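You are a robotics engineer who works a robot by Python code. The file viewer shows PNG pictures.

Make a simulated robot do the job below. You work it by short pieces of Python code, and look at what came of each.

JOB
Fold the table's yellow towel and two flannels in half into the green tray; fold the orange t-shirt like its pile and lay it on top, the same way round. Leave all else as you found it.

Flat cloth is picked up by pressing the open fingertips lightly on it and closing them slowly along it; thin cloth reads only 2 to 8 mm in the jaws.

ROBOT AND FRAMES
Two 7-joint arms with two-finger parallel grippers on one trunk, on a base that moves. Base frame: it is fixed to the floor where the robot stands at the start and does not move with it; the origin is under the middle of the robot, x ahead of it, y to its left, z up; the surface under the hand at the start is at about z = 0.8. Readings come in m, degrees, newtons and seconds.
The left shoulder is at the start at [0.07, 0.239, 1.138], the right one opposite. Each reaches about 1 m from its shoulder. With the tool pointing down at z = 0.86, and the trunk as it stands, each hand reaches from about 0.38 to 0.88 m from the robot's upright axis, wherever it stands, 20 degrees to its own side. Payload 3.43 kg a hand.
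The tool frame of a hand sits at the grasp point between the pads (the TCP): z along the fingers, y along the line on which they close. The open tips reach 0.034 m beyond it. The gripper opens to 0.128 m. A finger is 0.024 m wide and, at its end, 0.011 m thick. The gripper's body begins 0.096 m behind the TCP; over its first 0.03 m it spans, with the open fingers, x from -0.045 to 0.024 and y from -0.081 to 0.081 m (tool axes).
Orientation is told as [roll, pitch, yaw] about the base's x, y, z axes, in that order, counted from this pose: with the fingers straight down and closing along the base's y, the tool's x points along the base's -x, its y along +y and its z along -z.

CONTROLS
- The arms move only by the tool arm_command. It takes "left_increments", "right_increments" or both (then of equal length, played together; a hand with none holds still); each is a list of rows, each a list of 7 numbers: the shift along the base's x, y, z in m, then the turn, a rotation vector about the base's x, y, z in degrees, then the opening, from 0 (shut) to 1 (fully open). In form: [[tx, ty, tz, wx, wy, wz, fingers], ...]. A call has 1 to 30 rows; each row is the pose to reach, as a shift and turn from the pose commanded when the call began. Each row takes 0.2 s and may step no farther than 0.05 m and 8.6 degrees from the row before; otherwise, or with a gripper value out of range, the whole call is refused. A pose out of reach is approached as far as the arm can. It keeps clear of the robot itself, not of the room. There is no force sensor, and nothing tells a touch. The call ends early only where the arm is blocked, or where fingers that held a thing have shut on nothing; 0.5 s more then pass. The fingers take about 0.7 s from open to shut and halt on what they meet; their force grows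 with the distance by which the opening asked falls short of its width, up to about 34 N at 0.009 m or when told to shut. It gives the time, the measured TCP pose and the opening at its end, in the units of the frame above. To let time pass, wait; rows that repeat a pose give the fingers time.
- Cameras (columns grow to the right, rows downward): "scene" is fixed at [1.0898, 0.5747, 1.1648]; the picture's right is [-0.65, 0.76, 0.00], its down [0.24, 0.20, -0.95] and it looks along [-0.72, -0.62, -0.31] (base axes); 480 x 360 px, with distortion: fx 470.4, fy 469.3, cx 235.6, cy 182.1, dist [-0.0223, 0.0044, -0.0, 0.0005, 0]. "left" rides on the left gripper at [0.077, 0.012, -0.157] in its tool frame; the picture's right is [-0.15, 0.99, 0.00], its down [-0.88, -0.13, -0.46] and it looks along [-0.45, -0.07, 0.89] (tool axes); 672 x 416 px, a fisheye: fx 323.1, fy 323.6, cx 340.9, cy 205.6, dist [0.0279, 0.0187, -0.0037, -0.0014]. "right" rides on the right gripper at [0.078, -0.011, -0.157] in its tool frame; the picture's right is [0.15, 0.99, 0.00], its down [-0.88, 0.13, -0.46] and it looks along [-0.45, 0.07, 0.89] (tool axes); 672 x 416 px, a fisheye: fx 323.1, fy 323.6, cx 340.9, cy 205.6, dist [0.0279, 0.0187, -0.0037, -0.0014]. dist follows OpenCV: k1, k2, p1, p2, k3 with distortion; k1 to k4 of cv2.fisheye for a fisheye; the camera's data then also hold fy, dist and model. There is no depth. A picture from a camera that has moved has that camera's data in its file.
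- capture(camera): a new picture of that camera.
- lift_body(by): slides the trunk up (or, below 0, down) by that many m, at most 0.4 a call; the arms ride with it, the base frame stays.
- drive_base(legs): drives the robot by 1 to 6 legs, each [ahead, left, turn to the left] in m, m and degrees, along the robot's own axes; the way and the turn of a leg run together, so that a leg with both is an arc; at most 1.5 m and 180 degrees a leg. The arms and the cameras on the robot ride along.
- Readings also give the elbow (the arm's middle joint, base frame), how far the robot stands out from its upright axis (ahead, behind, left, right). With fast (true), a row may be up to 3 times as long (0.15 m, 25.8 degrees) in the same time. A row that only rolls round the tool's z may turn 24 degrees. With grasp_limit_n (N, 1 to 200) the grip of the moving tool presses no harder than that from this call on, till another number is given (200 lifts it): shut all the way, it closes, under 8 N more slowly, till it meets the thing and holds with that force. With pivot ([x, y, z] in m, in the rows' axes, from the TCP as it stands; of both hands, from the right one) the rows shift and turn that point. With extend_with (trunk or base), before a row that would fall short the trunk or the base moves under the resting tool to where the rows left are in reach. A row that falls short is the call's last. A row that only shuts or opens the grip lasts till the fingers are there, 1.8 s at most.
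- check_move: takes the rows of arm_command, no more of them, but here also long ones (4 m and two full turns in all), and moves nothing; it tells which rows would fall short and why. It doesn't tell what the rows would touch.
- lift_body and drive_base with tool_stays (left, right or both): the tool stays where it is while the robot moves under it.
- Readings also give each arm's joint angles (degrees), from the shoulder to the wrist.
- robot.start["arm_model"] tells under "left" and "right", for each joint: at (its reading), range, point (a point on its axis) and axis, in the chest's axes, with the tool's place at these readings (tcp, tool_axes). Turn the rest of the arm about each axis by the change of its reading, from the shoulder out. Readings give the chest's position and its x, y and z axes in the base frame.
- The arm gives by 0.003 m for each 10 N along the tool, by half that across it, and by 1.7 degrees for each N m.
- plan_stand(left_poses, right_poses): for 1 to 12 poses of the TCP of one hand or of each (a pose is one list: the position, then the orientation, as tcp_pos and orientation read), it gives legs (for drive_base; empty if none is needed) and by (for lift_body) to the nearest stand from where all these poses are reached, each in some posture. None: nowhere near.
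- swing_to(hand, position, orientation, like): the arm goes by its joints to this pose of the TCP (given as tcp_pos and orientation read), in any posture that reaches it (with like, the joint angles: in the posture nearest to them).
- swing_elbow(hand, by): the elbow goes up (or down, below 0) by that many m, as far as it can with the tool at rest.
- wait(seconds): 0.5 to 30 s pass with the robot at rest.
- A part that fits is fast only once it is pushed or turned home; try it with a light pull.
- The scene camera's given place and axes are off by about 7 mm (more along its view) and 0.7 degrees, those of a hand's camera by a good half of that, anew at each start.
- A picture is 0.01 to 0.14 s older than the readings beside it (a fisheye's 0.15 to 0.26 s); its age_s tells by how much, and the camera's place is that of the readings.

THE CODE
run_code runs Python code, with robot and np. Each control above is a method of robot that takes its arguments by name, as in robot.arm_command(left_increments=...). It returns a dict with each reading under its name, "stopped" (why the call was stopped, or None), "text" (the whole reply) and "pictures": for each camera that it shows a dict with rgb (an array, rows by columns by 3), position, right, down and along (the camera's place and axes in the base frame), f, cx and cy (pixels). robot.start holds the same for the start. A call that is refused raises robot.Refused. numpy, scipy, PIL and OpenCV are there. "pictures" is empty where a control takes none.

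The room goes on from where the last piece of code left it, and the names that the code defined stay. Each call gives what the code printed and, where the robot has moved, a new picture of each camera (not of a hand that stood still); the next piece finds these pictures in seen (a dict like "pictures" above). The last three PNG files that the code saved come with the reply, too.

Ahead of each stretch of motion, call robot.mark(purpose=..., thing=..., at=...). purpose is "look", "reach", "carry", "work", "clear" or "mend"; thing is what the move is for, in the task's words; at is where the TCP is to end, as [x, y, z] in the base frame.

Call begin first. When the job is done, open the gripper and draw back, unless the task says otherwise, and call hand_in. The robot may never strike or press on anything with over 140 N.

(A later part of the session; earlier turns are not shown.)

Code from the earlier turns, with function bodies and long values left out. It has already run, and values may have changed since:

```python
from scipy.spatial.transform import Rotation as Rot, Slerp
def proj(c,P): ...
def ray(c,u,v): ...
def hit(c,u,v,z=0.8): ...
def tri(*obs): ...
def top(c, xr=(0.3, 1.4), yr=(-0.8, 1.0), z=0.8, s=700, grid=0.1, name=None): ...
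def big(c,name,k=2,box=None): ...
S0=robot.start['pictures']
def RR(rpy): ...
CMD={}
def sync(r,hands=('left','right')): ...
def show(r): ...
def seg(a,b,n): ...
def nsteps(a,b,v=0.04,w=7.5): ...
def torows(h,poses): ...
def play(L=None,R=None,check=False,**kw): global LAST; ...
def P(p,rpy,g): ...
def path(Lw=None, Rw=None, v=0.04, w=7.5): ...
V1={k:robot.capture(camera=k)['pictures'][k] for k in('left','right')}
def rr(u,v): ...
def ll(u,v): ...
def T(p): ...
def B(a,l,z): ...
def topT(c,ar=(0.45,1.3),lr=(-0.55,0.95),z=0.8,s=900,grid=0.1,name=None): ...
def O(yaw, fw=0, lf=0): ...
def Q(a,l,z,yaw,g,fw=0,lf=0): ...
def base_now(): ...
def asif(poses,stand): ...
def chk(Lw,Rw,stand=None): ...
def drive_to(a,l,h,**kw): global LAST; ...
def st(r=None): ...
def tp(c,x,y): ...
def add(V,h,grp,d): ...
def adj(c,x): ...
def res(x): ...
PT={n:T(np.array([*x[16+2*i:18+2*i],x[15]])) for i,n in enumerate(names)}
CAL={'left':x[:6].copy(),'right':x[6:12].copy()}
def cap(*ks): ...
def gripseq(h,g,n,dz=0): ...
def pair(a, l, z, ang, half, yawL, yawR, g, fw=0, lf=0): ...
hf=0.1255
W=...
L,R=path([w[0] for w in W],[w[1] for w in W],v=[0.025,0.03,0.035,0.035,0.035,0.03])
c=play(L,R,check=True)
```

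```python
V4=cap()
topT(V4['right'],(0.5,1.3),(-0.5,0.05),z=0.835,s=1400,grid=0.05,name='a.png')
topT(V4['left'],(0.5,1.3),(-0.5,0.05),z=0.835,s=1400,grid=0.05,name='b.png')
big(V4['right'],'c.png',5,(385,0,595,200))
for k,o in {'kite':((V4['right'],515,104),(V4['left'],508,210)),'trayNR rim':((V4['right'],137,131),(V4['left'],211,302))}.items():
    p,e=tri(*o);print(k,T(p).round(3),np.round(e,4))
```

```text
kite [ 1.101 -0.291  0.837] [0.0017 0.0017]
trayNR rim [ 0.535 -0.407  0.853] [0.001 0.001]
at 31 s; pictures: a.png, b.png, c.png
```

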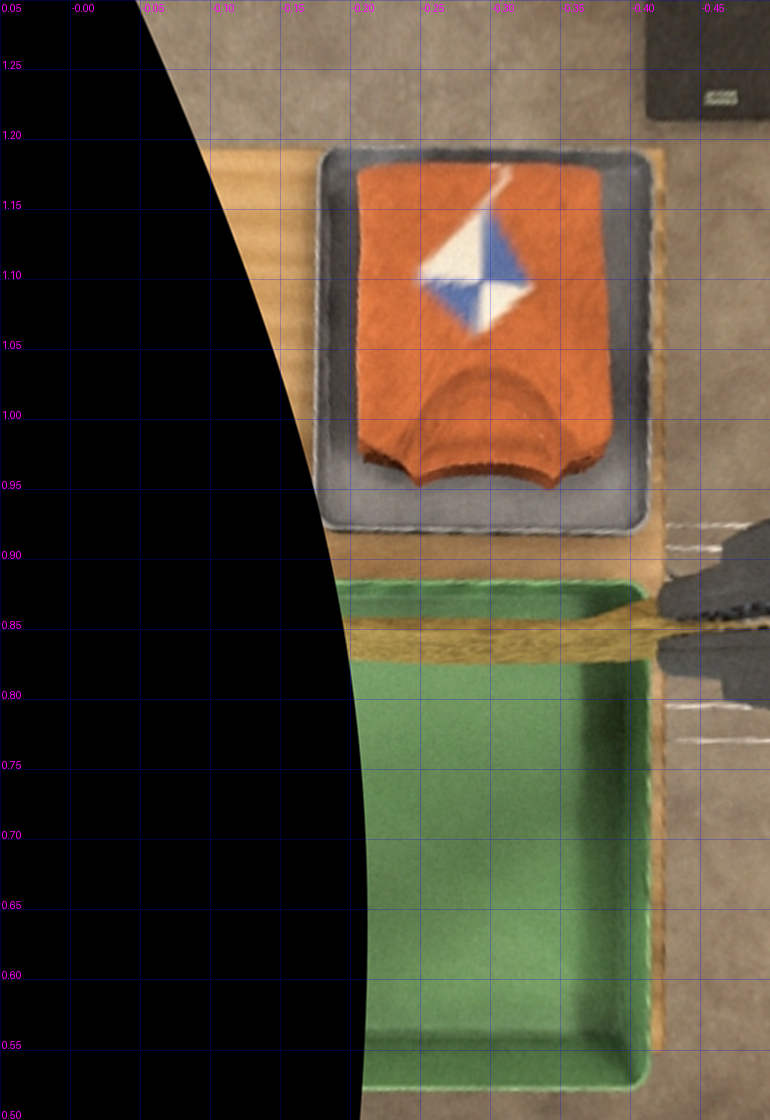

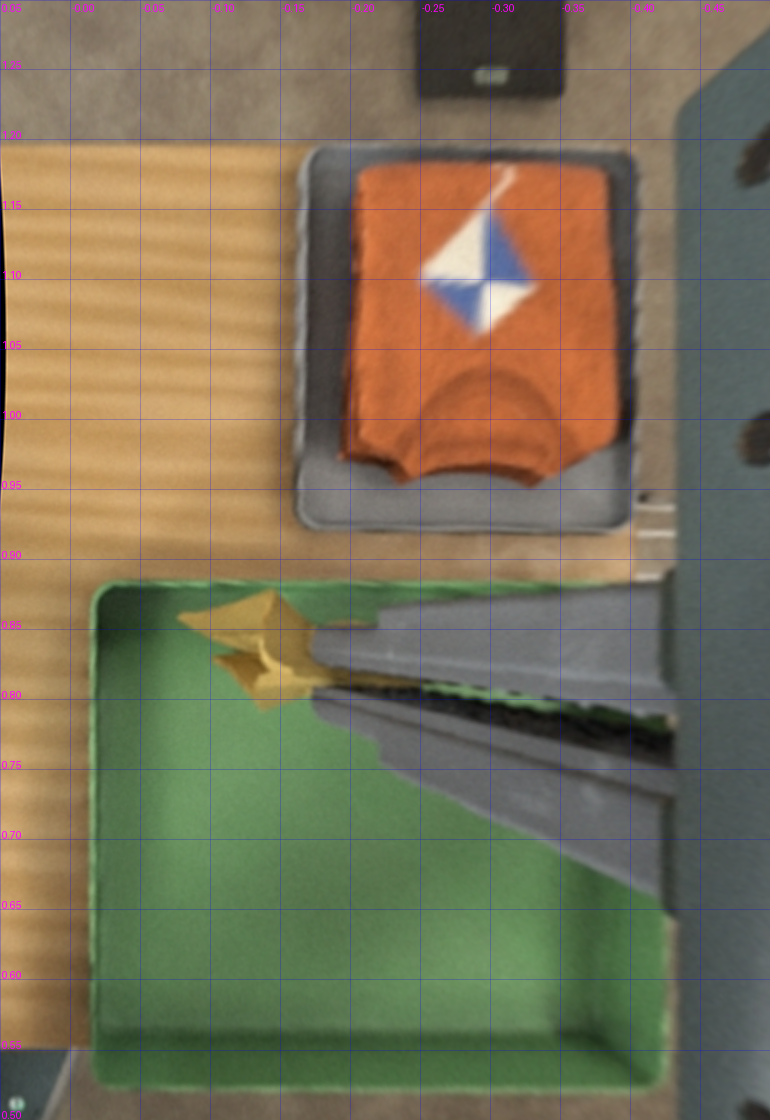

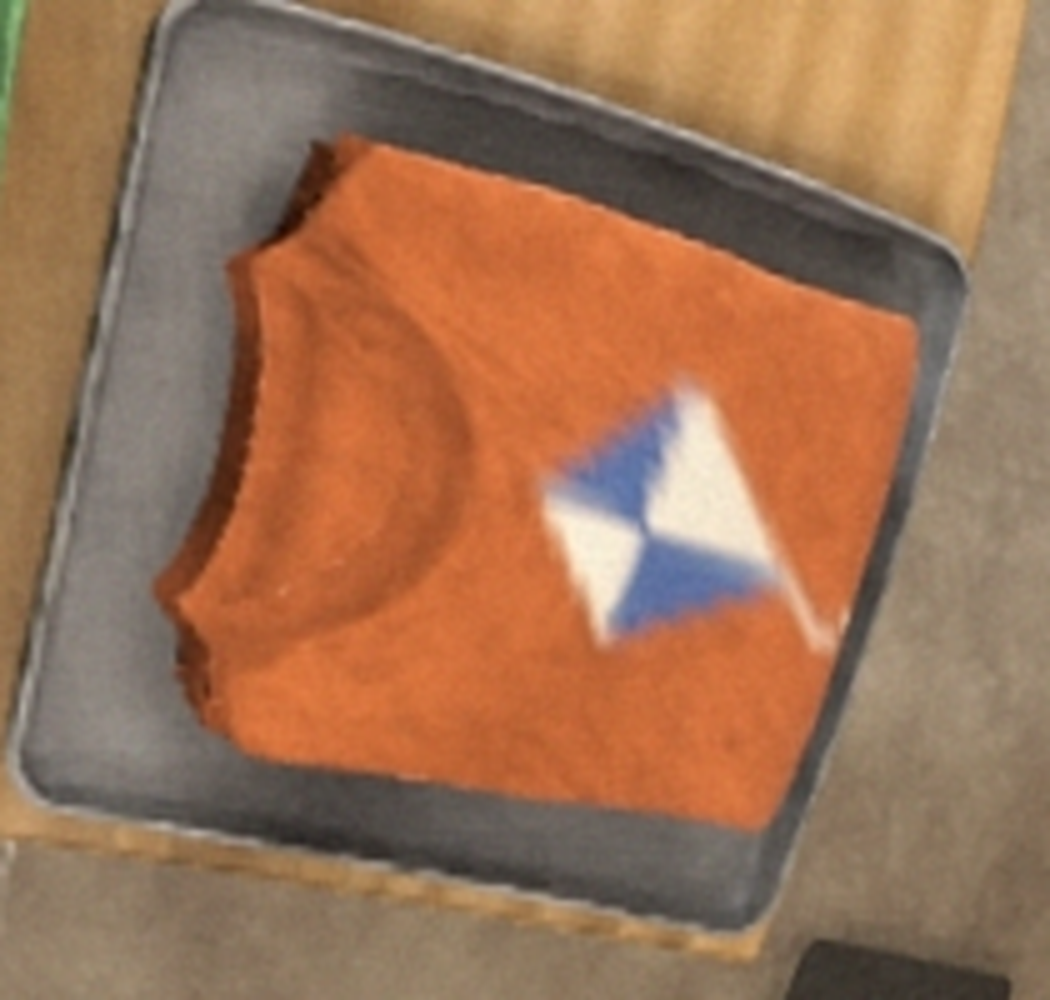

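```python
def tip(q):
    # pose given for the fingertips' centre -> TCP pose
    p,r,g=q;return [p-r.apply([0,0,-0.034]),r,g]
def tpair(*a,**k):
    x,y=pair(*a,**k);return tip(x),tip(y)
def run(W,v=0.035,w=7.5,check=True,**kw):
    L,R=path([x[0] for x in W] if W[0][0] is not None else None,[x[1] for x in W] if W[0][1] is not None else None,v=v,w=w)
    if check:
        c=play(L,R,check=True)
        if 'every row' not in c['text']: print('NOT RUN');return None
    r=play(L,R,**kw);st();return r
W=[tpair(0.835,-0.215,1.03,0,hf,-90,-90,0,0),tpair(0.80,-0.215,0.995,0,hf,-90,-90,0,3),tpair(0.70,-0.215,0.90,0,hf,-90,-90,0,12),tpair(0.645,-0.215,0.845,0,hf,-90,-90,0,20),tpair(0.618,-0.215,0.822,0,hf,-90,-90,0,25)]
run(W,v=[0.03,0.025,0.025,0.022,0.015])
```

```text
every row is in reach
left T [ 0.6033 -0.0901  0.8529] cmd [ 0.6036 -0.0895  0.8528] [ 24.7  -0.2 -90. ] gap 0.0045 j [97.0, -15.8, -106.6, 99.5, 76.6, -88.9, 49.1]
right T [ 0.6035 -0.3407  0.8525] cmd [ 0.6036 -0.3405  0.8528] [ 25.   -0.2 -89.9] gap 0.0037 j [82.3, 76.2, -92.5, 118.7, -107.0, 59.1, -65.8]
t 35.8 None
at 36 s; pictures: scene, right, left
```

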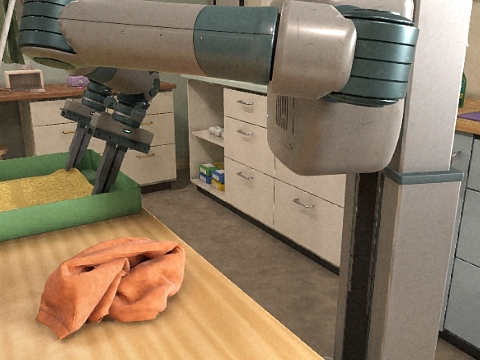

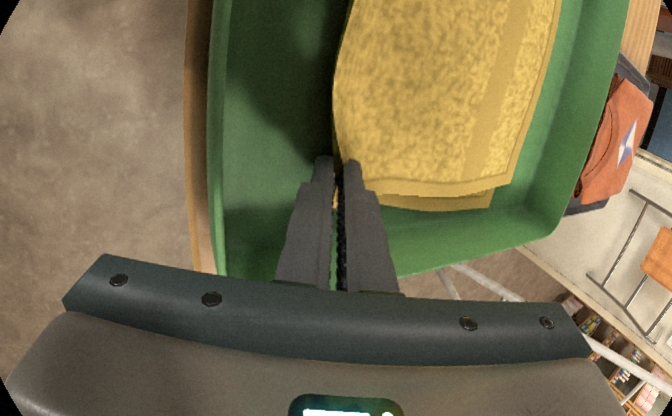

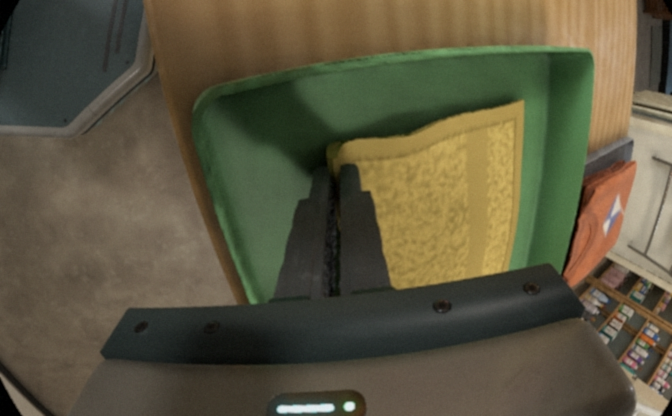

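```python
robot.mark(purpose='clear',thing='yellow towel',at=B(0.66,-0.07,1.03).tolist())
W=[tpair(0.614,-0.215,0.824,0,hf,-90,-90,0.2,25),tpair(0.60,-0.215,0.86,0,hf,-90,-90,0.25,22),tpair(0.68,-0.195,1.0,0,hf,-90,-90,0.36,0)]
run(W,v=[0.002,0.02,0.04])
V5=cap()
topT(V5['right'],(0.5,0.95),(-0.45,0.0),z=0.812,s=1600,grid=0.05,name='a.png')
topT(V5['left'],(0.5,0.95),(-0.45,0.0),z=0.812,s=1600,grid=0.05,name='b.png')
```

```text
every row is in reach
left T [ 0.6804 -0.0695  1.0341] cmd [ 0.68   -0.0695  1.034 ] [ -0.2   0.1 -90.1] gap 0.0467 j [102.8, -0.2, -85.4, 87.1, 102.6, -95.0, 20.5]
right T [ 0.6808 -0.3205  1.034 ] cmd [ 0.68   -0.3205  1.034 ] [  0.    0.2 -90. ] gap 0.0457 j [102.5, 51.6, -88.0, 92.1, -81.8, 101.2, -70.7]
t 38.8 None
at 39 s; pictures: scene, right, left, a.png, b.png
```

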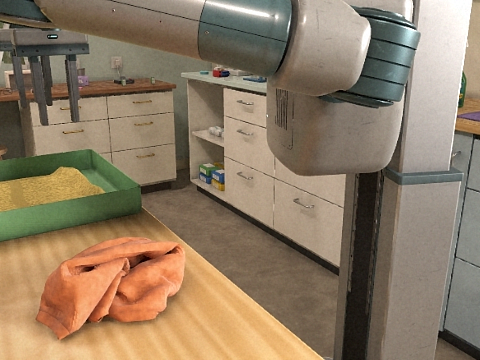

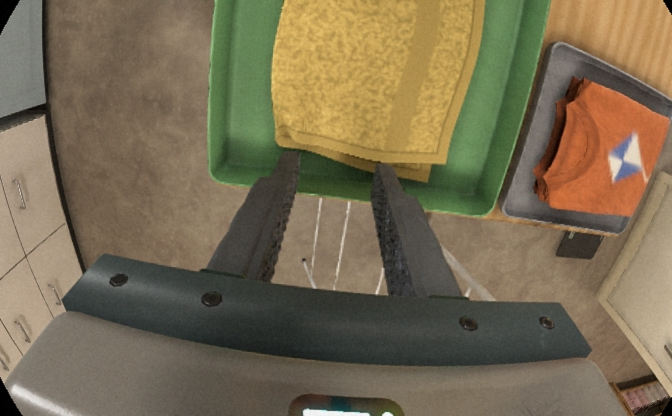

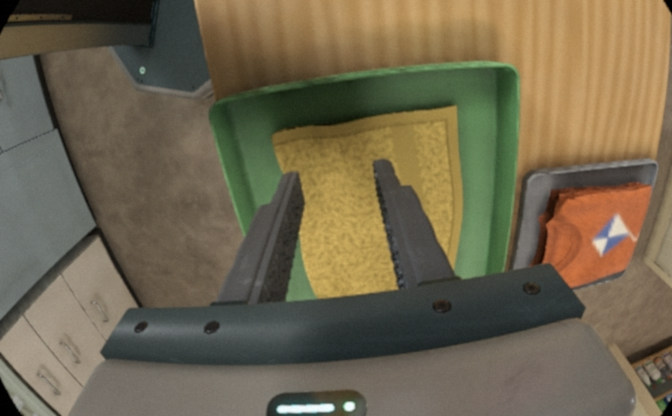

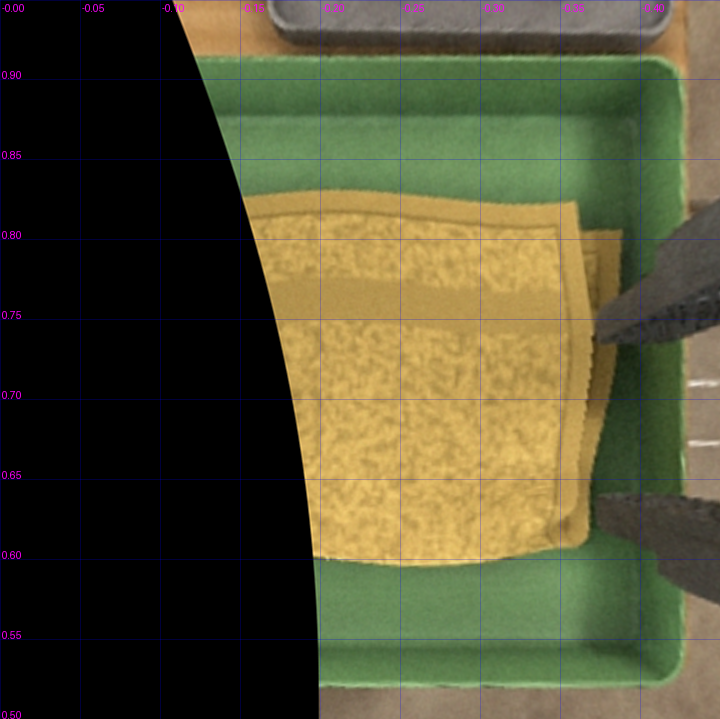

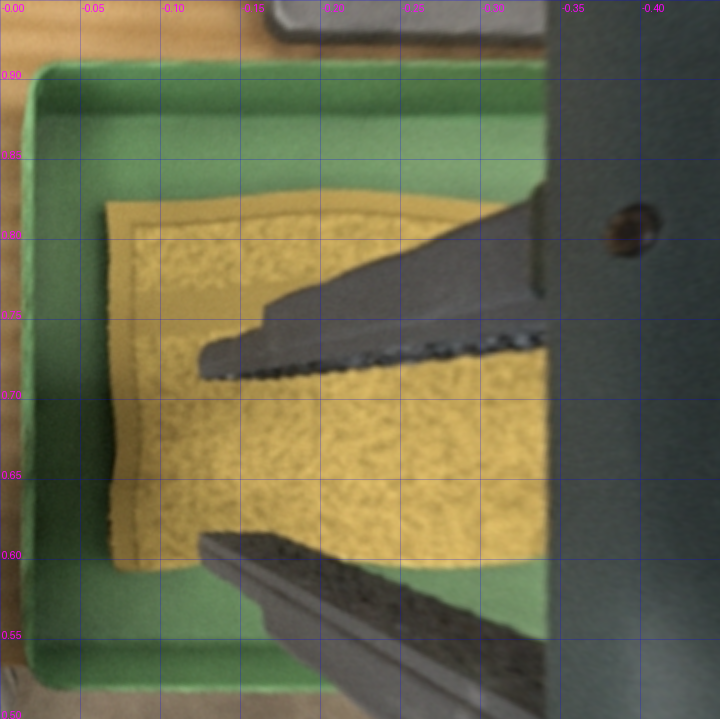

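```python
robot.mark(purpose='work',thing='yellow towel',at=B(0.82,-0.325,0.842).tolist())
W=[(None,tip(Q(0.825,-0.325,0.87,-180,0.32,10))),(None,tip(Q(0.825,-0.325,0.822,-180,0.32,10))),(None,tip(Q(0.825,-0.325,0.8075,-180,0.32,10)))]
run(W,v=[0.035,0.025,0.007],w=8.4)
V=cap('right');topT(V['right'],(0.7,0.95),(-0.45,-0.2),z=0.81,s=3000,grid=0.02,name='a.png')
```

```text
every row is in reach
left T [ 0.6797 -0.0696  1.0341] cmd [ 0.68   -0.0695  1.034 ] [ -0.2   0.1 -90.1] gap 0.0467 j [103.1, -0.3, -85.9, 87.0, 102.9, -94.5, 20.4]
right T [ 0.8202 -0.3257  0.8444] cmd [ 0.8191 -0.325   0.841 ] [ -0.2   9.9 179.8] gap 0.0418 j [87.0, 39.5, -94.0, 73.0, -92.5, 73.7, 11.9]
t 42.7 None
at 43 s; pictures: scene, right, a.png
```

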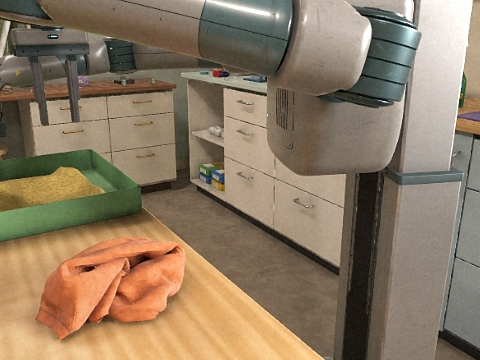

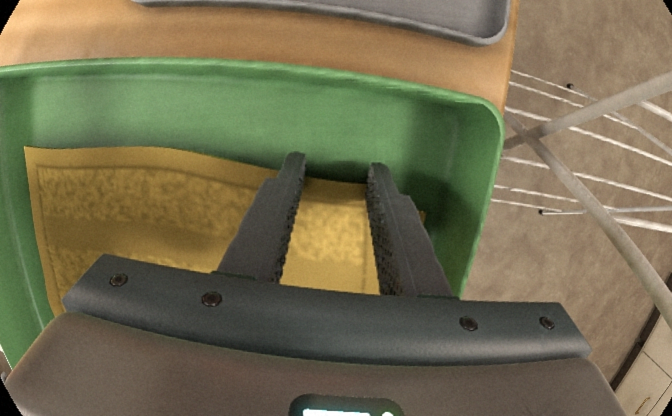

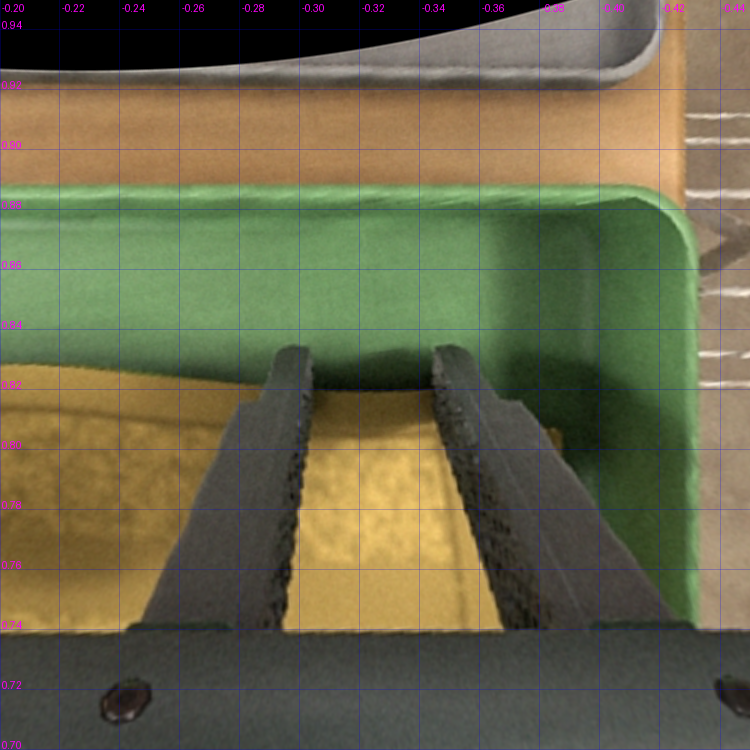

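```python
s=gripseq('right',0,3,0.001);p,rq,g=s[-1]
r=play(None,s+[[p+np.array([0,0,0.008]),rq,0],[p+np.array([0,0,0.018]),rq,0]]);st()
V=cap('right');topT(V['right'],(0.7,0.95),(-0.45,-0.2),z=0.81,s=3000,grid=0.02,name='a.png')
```

```text
left T [ 0.68   -0.07    1.0341] cmd [ 0.68   -0.0695  1.034 ] [ -0.2   0.1 -90.1] gap 0.0467 j [103.2, -0.3, -85.9, 87.2, 103.0, -94.5, 20.5]
right T [ 0.8197 -0.3249  0.8598] cmd [ 0.8191 -0.325   0.86  ] [-1.000e-01  9.900e+00  1.798e+02] gap 0.0 j [88.2, 39.9, -93.6, 74.0, -92.3, 75.1, 12.5]
t 46.3 None
at 46 s; pictures: scene, right, a.png
```

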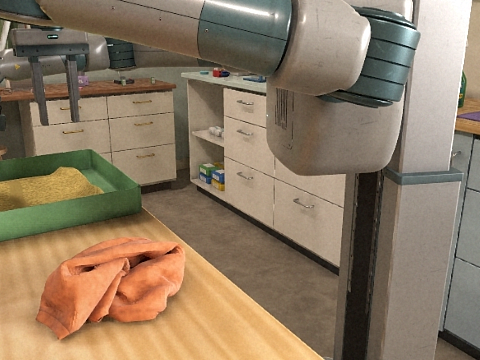

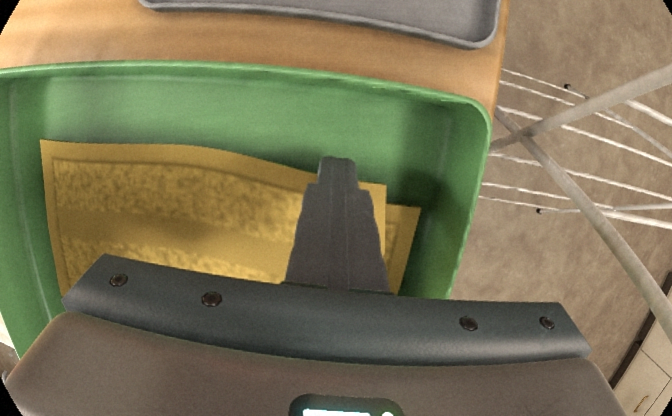

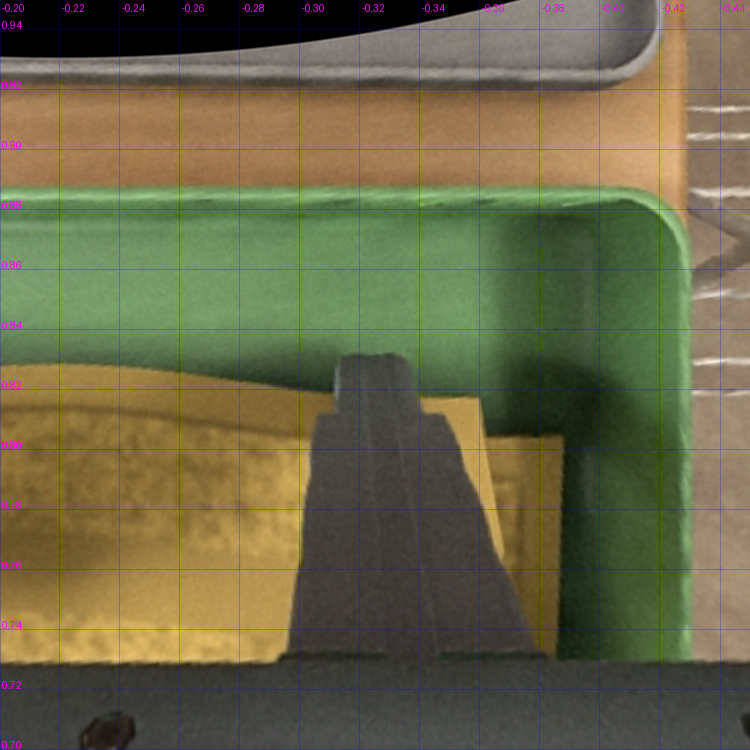

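```python
robot.mark(purpose='mend',thing='yellow towel',at=B(0.785,-0.35,0.848).tolist())
W=[(None,tip(Q(0.803,-0.328,0.828,-180,0,10))),(None,tip(Q(0.803,-0.328,0.8135,-180,0,10))),(None,tip(Q(0.795,-0.343,0.8135,-180,0,10)))]
run(W,v=[0.02,0.005,0.005])
V=cap('right');topT(V['right'],(0.7,0.95),(-0.45,-0.2),z=0.81,s=3000,grid=0.02,name='a.png')
```

```text
every row is in reach
left T [ 0.6798 -0.0698  1.0341] cmd [ 0.68   -0.0695  1.034 ] [ -0.2   0.1 -90.1] gap 0.0467 j [103.2, -0.3, -85.9, 87.1, 103.0, -94.5, 20.4]
right T [ 0.7897 -0.3426  0.8475] cmd [ 0.7891 -0.343   0.847 ] [ -0.2  10.  179.8] gap 0.0 j [87.0, 44.3, -93.6, 78.1, -93.1, 74.1, 12.2]
t 48.7 None
at 49 s; pictures: scene, right, a.png
```

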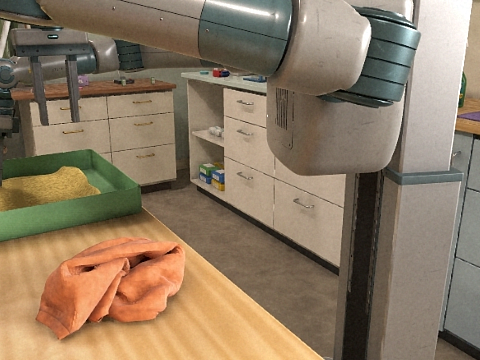

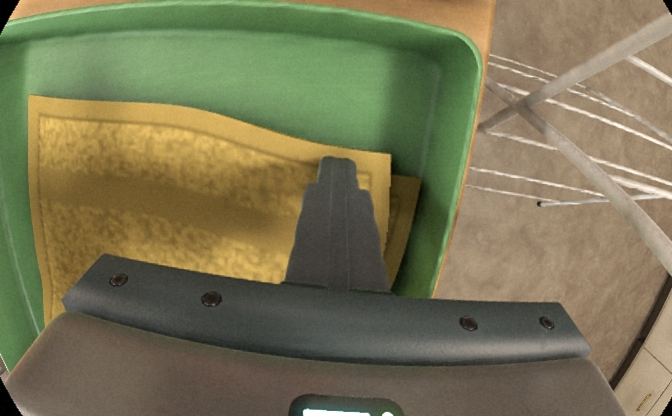

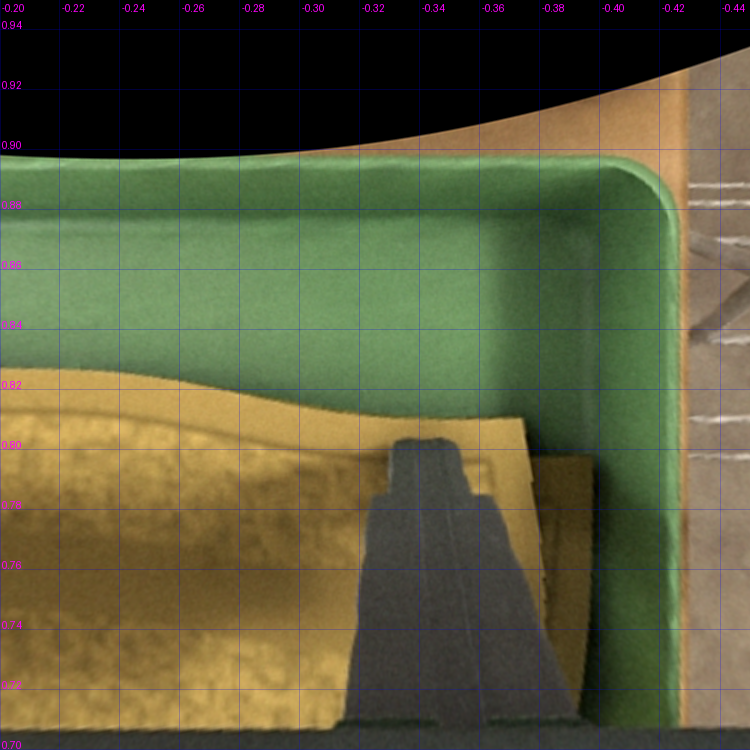

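```python
slc=adj(S0['left'],CAL['left']);v1l=adj(V1['left'],CAL['left'])
for u,v in[(462,157),(548,185),(440,195)]:
    print([T(hit(slc,u,v,z)).round(2) for z in(0.0,0.15,0.3)])
print(T(tri((slc,548,185),(v1l,549,24))[0]))
pkL=np.array([1.0495,0.802]);pkR=np.array([1.0657,0.5833]);pc=(pkL+pkR)/2;pang=np.degrees(np.arctan2(*(pkL-pkR)));print(pc,pang)
whL=(PT['wFL']+PT['wNL'])[:2]/2;whR=(PT['wFR']+PT['wNR'])[:2]/2;wc=(whL+whR)/2;wang=np.degrees(np.arctan2(*(whL-whR)));print(wc,wang)
for stand in[(0.235,0.62,4),(0.235,0.55,10)]:
    W=[tpair(0.9,0.6,1.05,pang,0.13,-90-pang,-90-pang,0.36),tpair(pc[0],pc[1],0.9,pang,0.09,-90-pang,-90-pang,0.36),tpair(pc[0],pc[1],0.803,pang,0.09,-90-pang,-90-pang,0.36),tpair(pc[0]-0.03,pc[1],0.95,pang,0.09,-90-pang,-90-pang,0.36),tpair(0.85,0.6,1.02,pang,0.09,-90-pang,-90-pang,0.36)]
    chk([w[0] for w in W],[w[1] for w in W],stand)
```

```text
[array([0.66, 1.03, 0.  ]), array([0.62, 0.96, 0.15]), array([0.58, 0.89, 0.3 ])]
[array([0.69, 1.49, 0.  ]), array([0.65, 1.36, 0.15]), array([0.61, 1.23, 0.3 ])]
[array([0.83, 0.99, 0.  ]), array([0.77, 0.92, 0.15]), array([0.71, 0.86, 0.3 ])]
[0.64611052 1.33535921 0.17324903]
[1.0576  0.69265] -4.236394799058838
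[0.70760661 0.69421491] 9.4672626840417
right hand would fall short: row 2, 3 (row 2: the arm is stretched; short by 0.011 m and 0.0 degrees; another posture of the arm reaches the last pose; with extend_with the robot looks for a place from which the rows are in reach)
left hand would fall short: row 2, 3, 4 (row 2: the arm is stretched; short by 0.03 m and 0.0 degrees; another posture of the arm reaches the last pose; with extend_with the robot looks for a place from which the rows are in reach)
right hand would fall short: row 2, 3 (row 2: the arm is stretched; short by 0.006 m and 0.0 degrees; the last pose is in reach with the trunk moved by -0.2 m; with extend_with the robot looks for a place from which the rows are in reach)
at 49 s; pictures: scene
```

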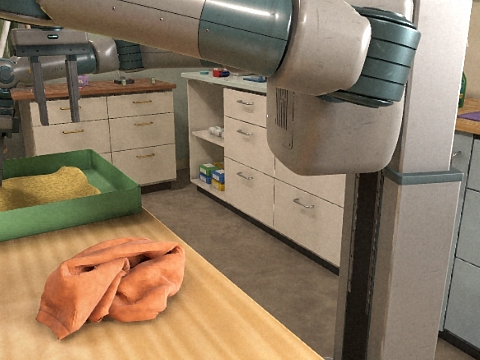

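```python
vl=adj(seen['left'],CAL['left']) if 'left' in seen else None
b0,h0=base_now()
c=V5['left']
for u,v in[(114,48),(133,88),(205,97)]:
    print([Rot.from_euler('z',-h0,degrees=True).apply(hit(c,u,v,z)-b0).round(3) for z in(0.15,0.25,0.35)])
for stand in[(0.255,0.63,4),(0.25,0.65,4)]:
    W=[tpair(0.9,0.6,1.05,pang,0.13,-90-pang,-90-pang,0.36),tpair(pc[0],pc[1],0.9,pang,0.09,-90-pang,-90-pang,0.36),tpair(pc[0],pc[1],0.803,pang,0.09,-90-pang,-90-pang,0.36),tpair(pc[0]-0.03,pc[1],0.95,pang,0.09,-90-pang,-90-pang,0.36),tpair(0.85,0.6,1.02,pang,0.09,-90-pang,-90-pang,0.36)]
    chk([w[0] for w in W],[w[1] for w in W],stand)
```

```text
[array([-0.29 , -0.156,  0.15 ]), array([-0.214, -0.146,  0.25 ]), array([-0.137, -0.136,  0.35 ])]
[array([-0.193, -0.292,  0.15 ]), array([-0.125, -0.269,  0.25 ]), array([-0.058, -0.246,  0.35 ])]
[array([ 0.099, -0.284,  0.15 ]), array([ 0.139, -0.262,  0.25 ]), array([ 0.178, -0.24 ,  0.35 ])]
every row is in reach
every row is in reach
at 49 s; pictures: scene
```

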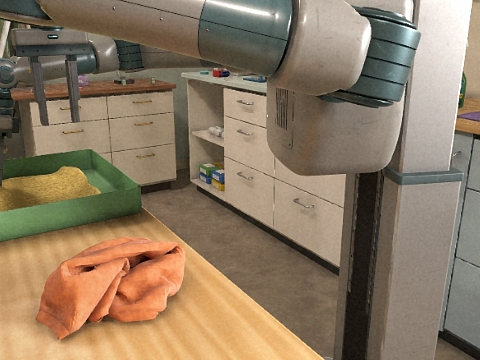

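```python
print(proj(V1['left'],S0['scene']['position']),proj(V1['right'],S0['scene']['position']))
standP=(0.25,0.64,4)
robot.mark(purpose='clear',thing='yellow towel',at=B(0.8,-0.3,0.95).tolist())
tgt=tpair(0.97,pc[1],1.02,pang,0.11,-90-pang,-90-pang,0.36)
aL,aR=asif([tgt[0]],standP)[0],asif([tgt[1]],standP)[0]
print(T(aL[0]),T(aR[0]))
midL=[CMD['left'][0]*0.75+aL[0]*0.25,CMD['left'][1],0.36]
W=[(midL,tip(Q(0.795,-0.338,0.90,-176,0.1,8))),(aL,aR)]
r=run(W,v=[0.03,0.045],w=8.4)
V6=cap();topT(V6['left'],(0.5,0.95),(-0.45,0.0),z=0.812,s=1600,grid=0.05,name='a.png')
```

```text
[604.18807232 261.74346356] [706.03467768 288.11261945]
[0.94922185 0.08627795 1.054     ] [ 0.86693799 -0.1177548   1.054     ]
every row is in reach
left T [0.9494 0.0863 1.0534] cmd [0.9492 0.0863 1.054 ] [   0.    -0.2 -111.8] gap 0.0467 j [101.5, 18.7, -86.1, 67.1, 97.1, -100.8, -40.2]
right T [ 0.8678 -0.1177  1.0534] cmd [ 0.8669 -0.1178  1.054 ] [-1.000e-01 -2.000e-01 -1.119e+02] gap 0.0462 j [102.2, 17.1, -87.5, 65.7, -82.0, 100.3, -40.7]
t 52.3 None
at 52 s; pictures: scene, right, left, a.png
```

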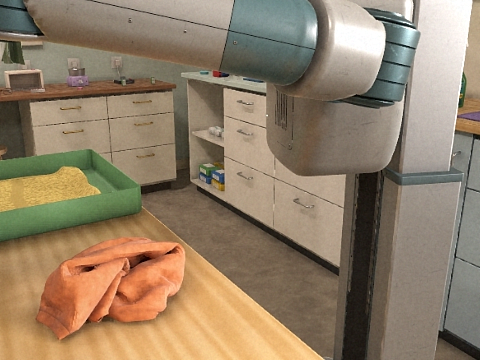

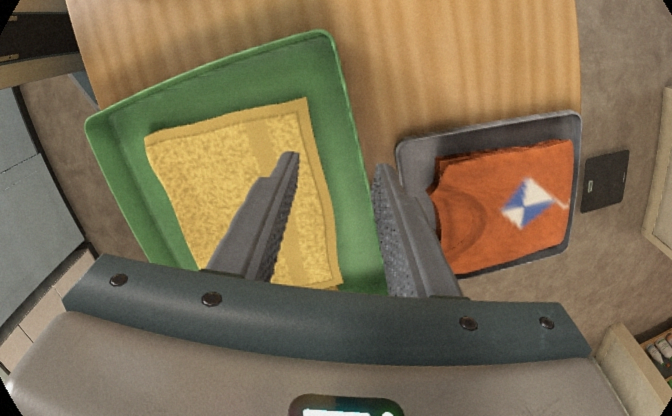

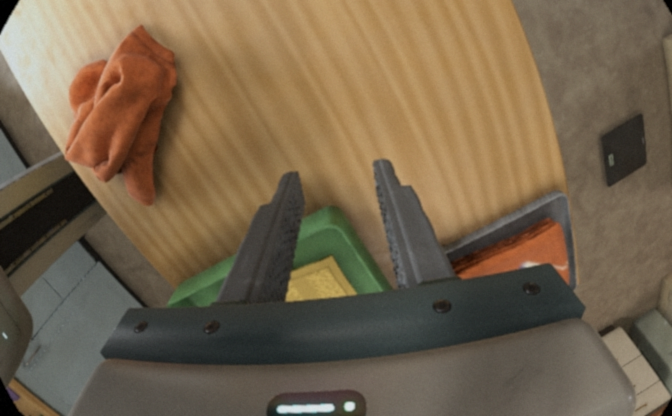

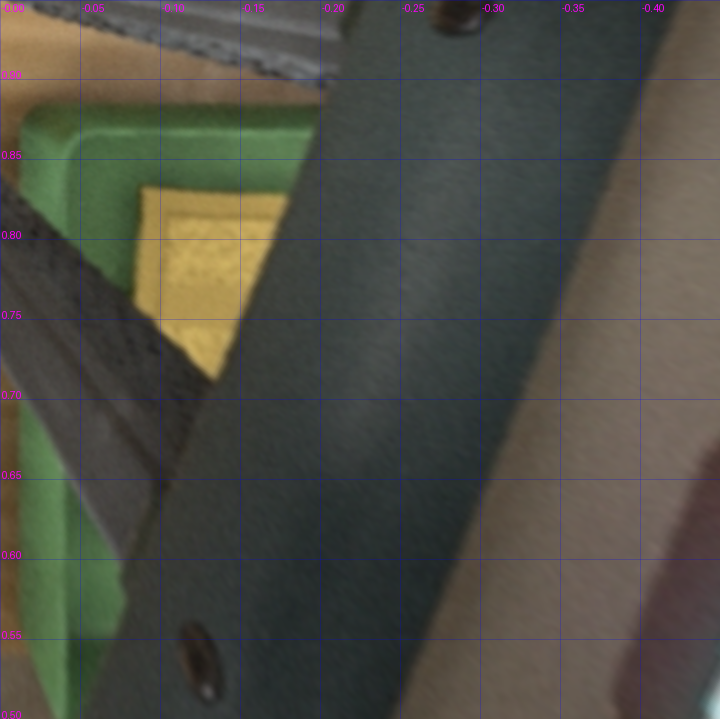

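```python
big(V1['left'],'c.png',6,(550,210,660,310))
robot.mark(purpose='reach',thing='pink flannel',at=B(1.051,0.78,0.838).tolist())
r=drive_to(*standP);st()
V7=cap();topT(V7['left'],(0.5,1.3),(0.45,0.95),z=0.803,s=1200,grid=0.05,name='a.png');topT(V7['right'],(0.5,1.3),(0.2,0.95),z=0.803,s=1200,grid=0.05,name='b.png')
```

```text
base [0.249 0.633 0.   ] 3.1 stopped None [0.79, 0.3, 0.42, 0.41]
left T [0.9656 0.7902 1.0535] cmd [0.9656 0.7902 1.0535] [  0.   -0.2 -86.6] gap 0.0467 j [101.5, 18.7, -86.1, 67.2, 97.1, -100.9, -40.1]
right T [0.9791 0.5708 1.0539] cmd [0.9791 0.5708 1.0539] [ -0.1  -0.2 -86.7] gap 0.0462 j [102.2, 17.0, -87.5, 65.6, -82.0, 100.3, -40.8]
t 55.2 None
at 55 s; pictures: scene, right, left, c.png, a.png, b.png
```

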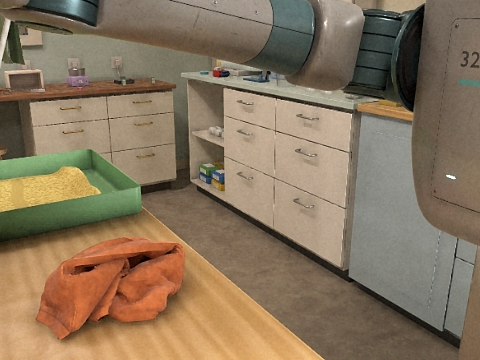

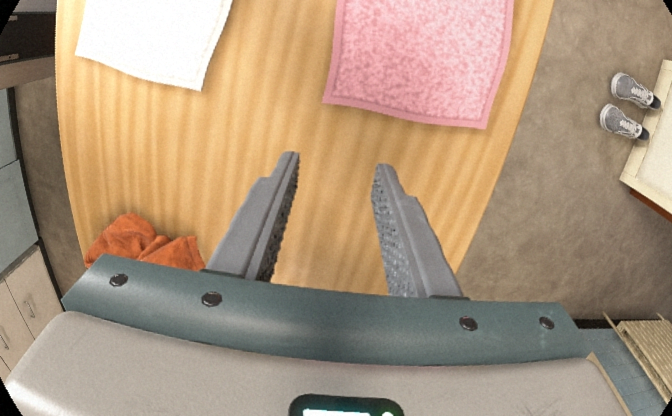

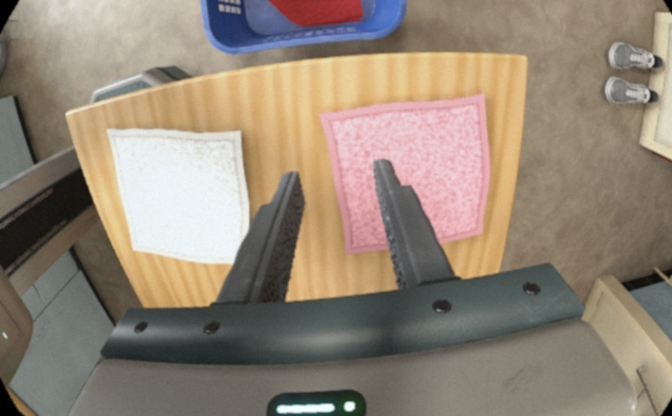

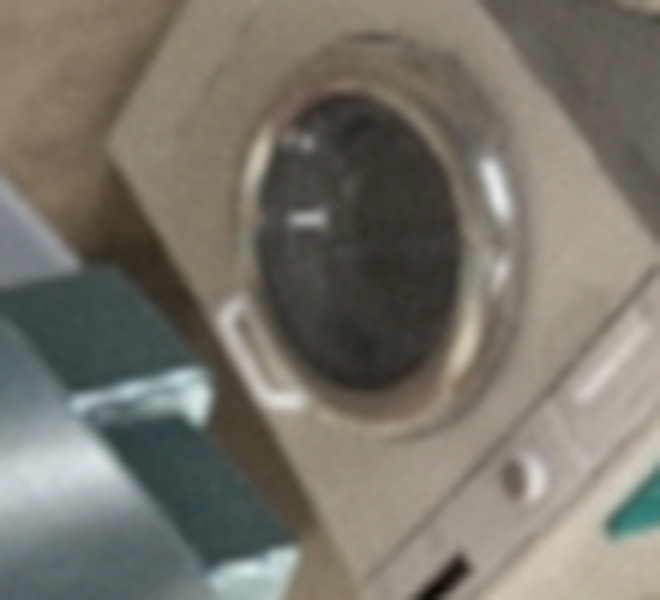

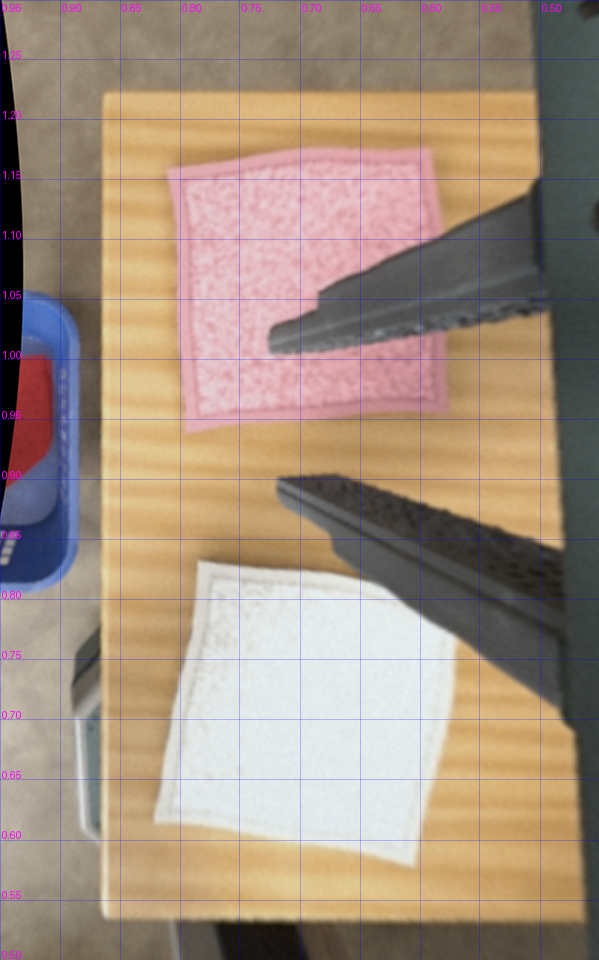

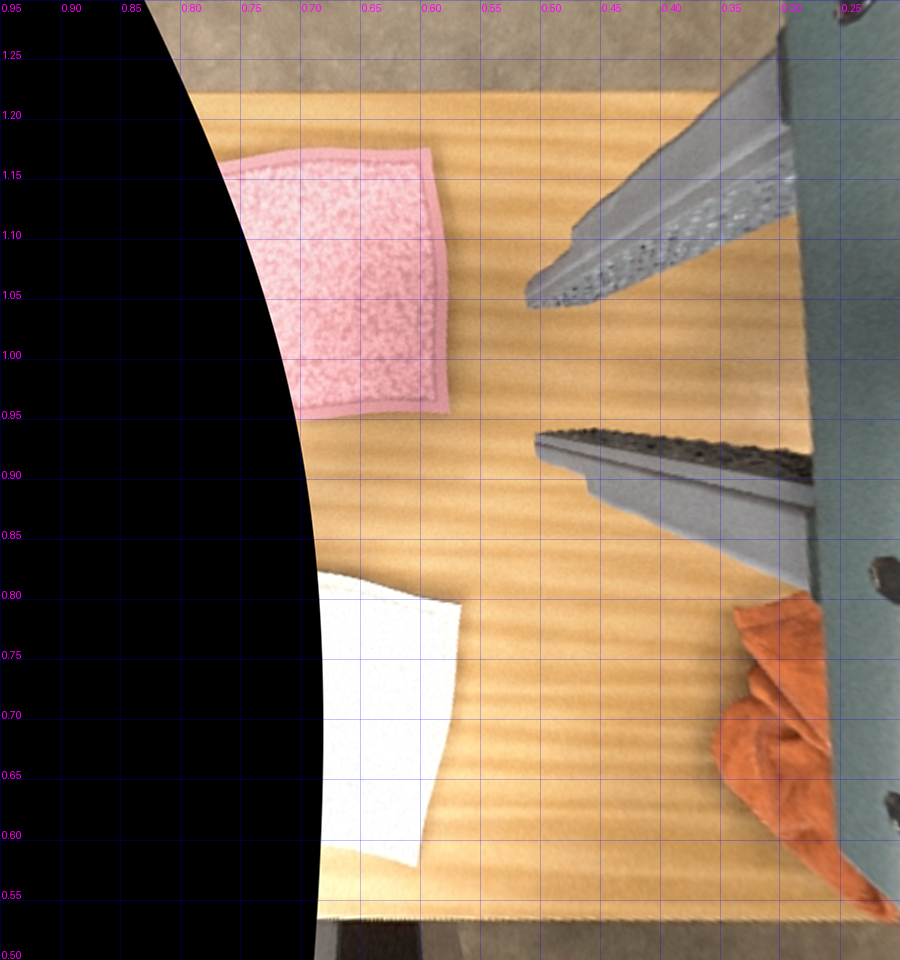

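```python
hp=0.089
def fl(a,l,z,ang,g,fw=0,h=None): return tpair(a,l,z,ang,h or hp,-90-ang,-90-ang,g,fw)
W=[fl(1.0595,0.69,0.87,pang,0.36),fl(1.0595,0.69,0.818,pang,0.36),fl(1.0595,0.69,0.8015,pang,0.36)]
r=run(W,v=[0.04,0.03,0.007])
```

```text
every row is in reach
left T [1.0543 0.7779 0.8386] cmd [1.0529 0.7788 0.8355] [  0.1  -0.3 -85.7] gap 0.044 j [85.3, 4.4, -90.3, 34.2, 88.0, -85.3, -58.7]
right T [1.0674 0.6006 0.8384] cmd [1.0661 0.6012 0.8355] [  0.2   0.  -85.7] gap 0.0462 j [85.8, -0.2, -92.4, 27.4, -90.0, 84.7, -63.6]
t 57.8 None
at 58 s; pictures: scene, right, left
```

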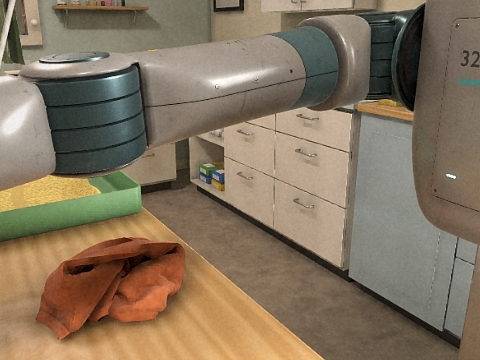

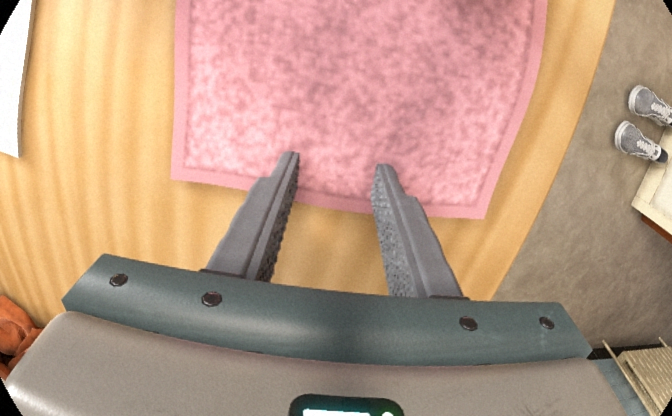

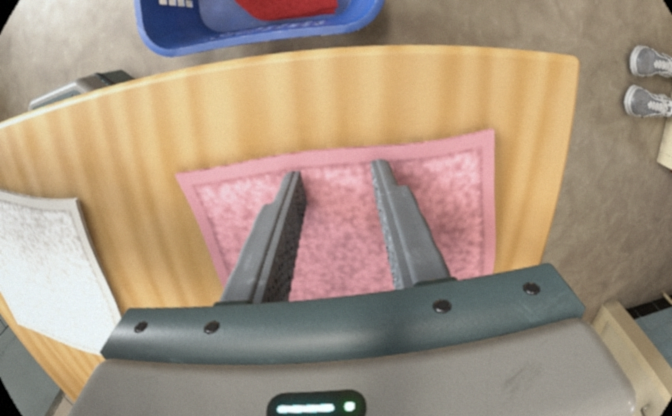

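```python
robot.mark(purpose='work',thing='pink flannel',at=B(0.96,0.75,1.054).tolist())
r=play(gripseq('left',0,4,0.001),gripseq('right',0,4,0.001));st()
if min(r['left_finger_gap'],r['right_finger_gap'])>0.0012:
    W=[fl(1.052,0.69,0.86,pang,0),fl(1.035,0.685,0.93,pang,0),fl(0.93,0.65,1.02,pang,0)]
    r=run(W,v=[0.02,0.025,0.035])
```

```text
left T [1.0544 0.7775 0.8387] cmd [1.0529 0.7788 0.8365] [  0.2  -0.1 -85.7] gap 0.0 j [85.3, 4.6, -90.3, 34.7, 87.7, -85.3, -58.4]
right T [1.0679 0.6005 0.8385] cmd [1.0661 0.6012 0.8365] [  0.1   0.  -85.6] gap 0.0018 j [85.8, -0.3, -92.4, 27.1, -89.9, 84.8, -63.9]
t 64.8 None
at 65 s; pictures: scene, right, left
```

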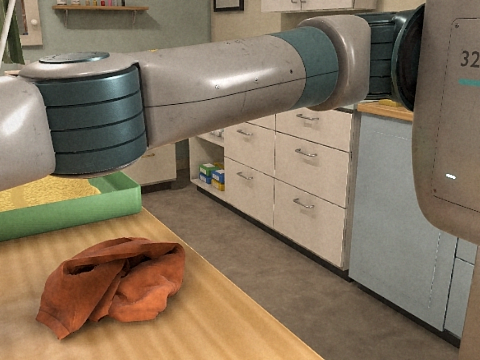

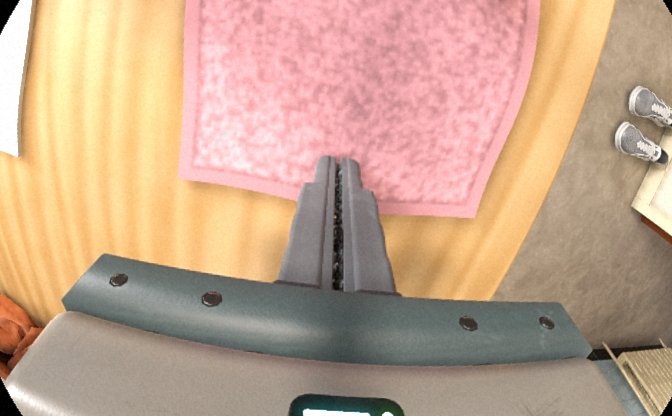

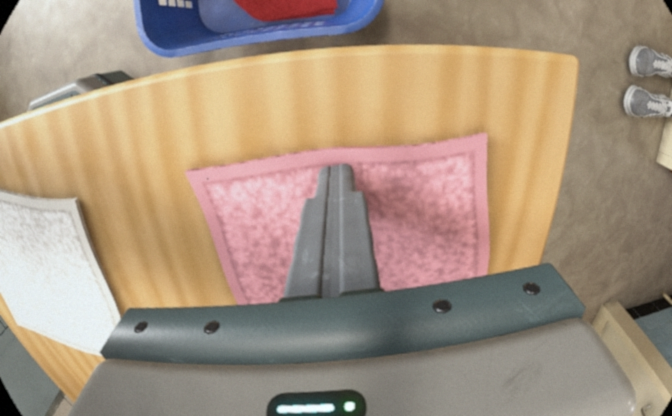

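```python
W=[fl(1.058,0.69,0.825,pang,0)]
r=run(W,v=[0.012])
V=cap();big(V['left'],'a.png',3,(160,100,520,320));big(V['right'],'b.png',3,(160,30,560,260))
```

```text
every row is in reach
STOPPED time_s: 66.1
left_tcp_pos: [1.2395, 0.4185, 0.8592]
left_orientation: [0.1, -0.1, -103.5]
left_finger_gap: 0.0
left_joint angles: [86.8, 5.8, -89.5, 37.6, 87.7, -87.2, -56.8]
left_elbow: [0.979, 0.643, 1.116]
right_tcp_pos: [1.1984, 0.2457, 0.8585]
right_orientation: [0.0, 0.0, -103.4]
right_finger_gap: 0.0
right_joint angles: [87.4, 1.2, -92.2, 30.8, -89.6, 86.4, -61.8]
right_elbow: [0.859, 0.193, 1.119]
left joints allow a turn about the tool's z of: [110.0, -230.0]
right joints allow a turn about the tool's z of: [230.0, -110.0]
trunk travel left (down, up): [-0.62, 0.32]
robot x, y, heading: [0.4309, 0.527, -14.7]
stands out: [0.88, 0.3, 0.32, 0.3]
chest position: [0.4389, 0.5276, 1.139]
chest axes: [[0.9666, -0.2561, -0.0057], [0.2561, 0.9666, -0.0001], [0.0055, -0.0014, 1.0]]
stopped in row 2 (right hand): the held thing left the tool; the commanded pose is now the measured one
left T [1.0522 0.7774 0.8592] cmd [1.0522 0.7774 0.8592] [  0.1  -0.1 -85.7] gap 0.0 j [86.8, 5.8, -89.5, 37.6, 87.7, -87.2, -56.8]
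right T [1.0659 0.6003 0.8585] cmd [1.0659 0.6003 0.8585] [  0.    0.  -85.6] gap 0.0 j [87.4, 1.2, -92.2, 30.8, -89.6, 86.4, -61.8]
t 66.1 stopped in row 2 (right hand): the held thing left the tool; the commanded pose is now the measured one
at 66 s; pictures: scene, right, left, a.png, b.png
```

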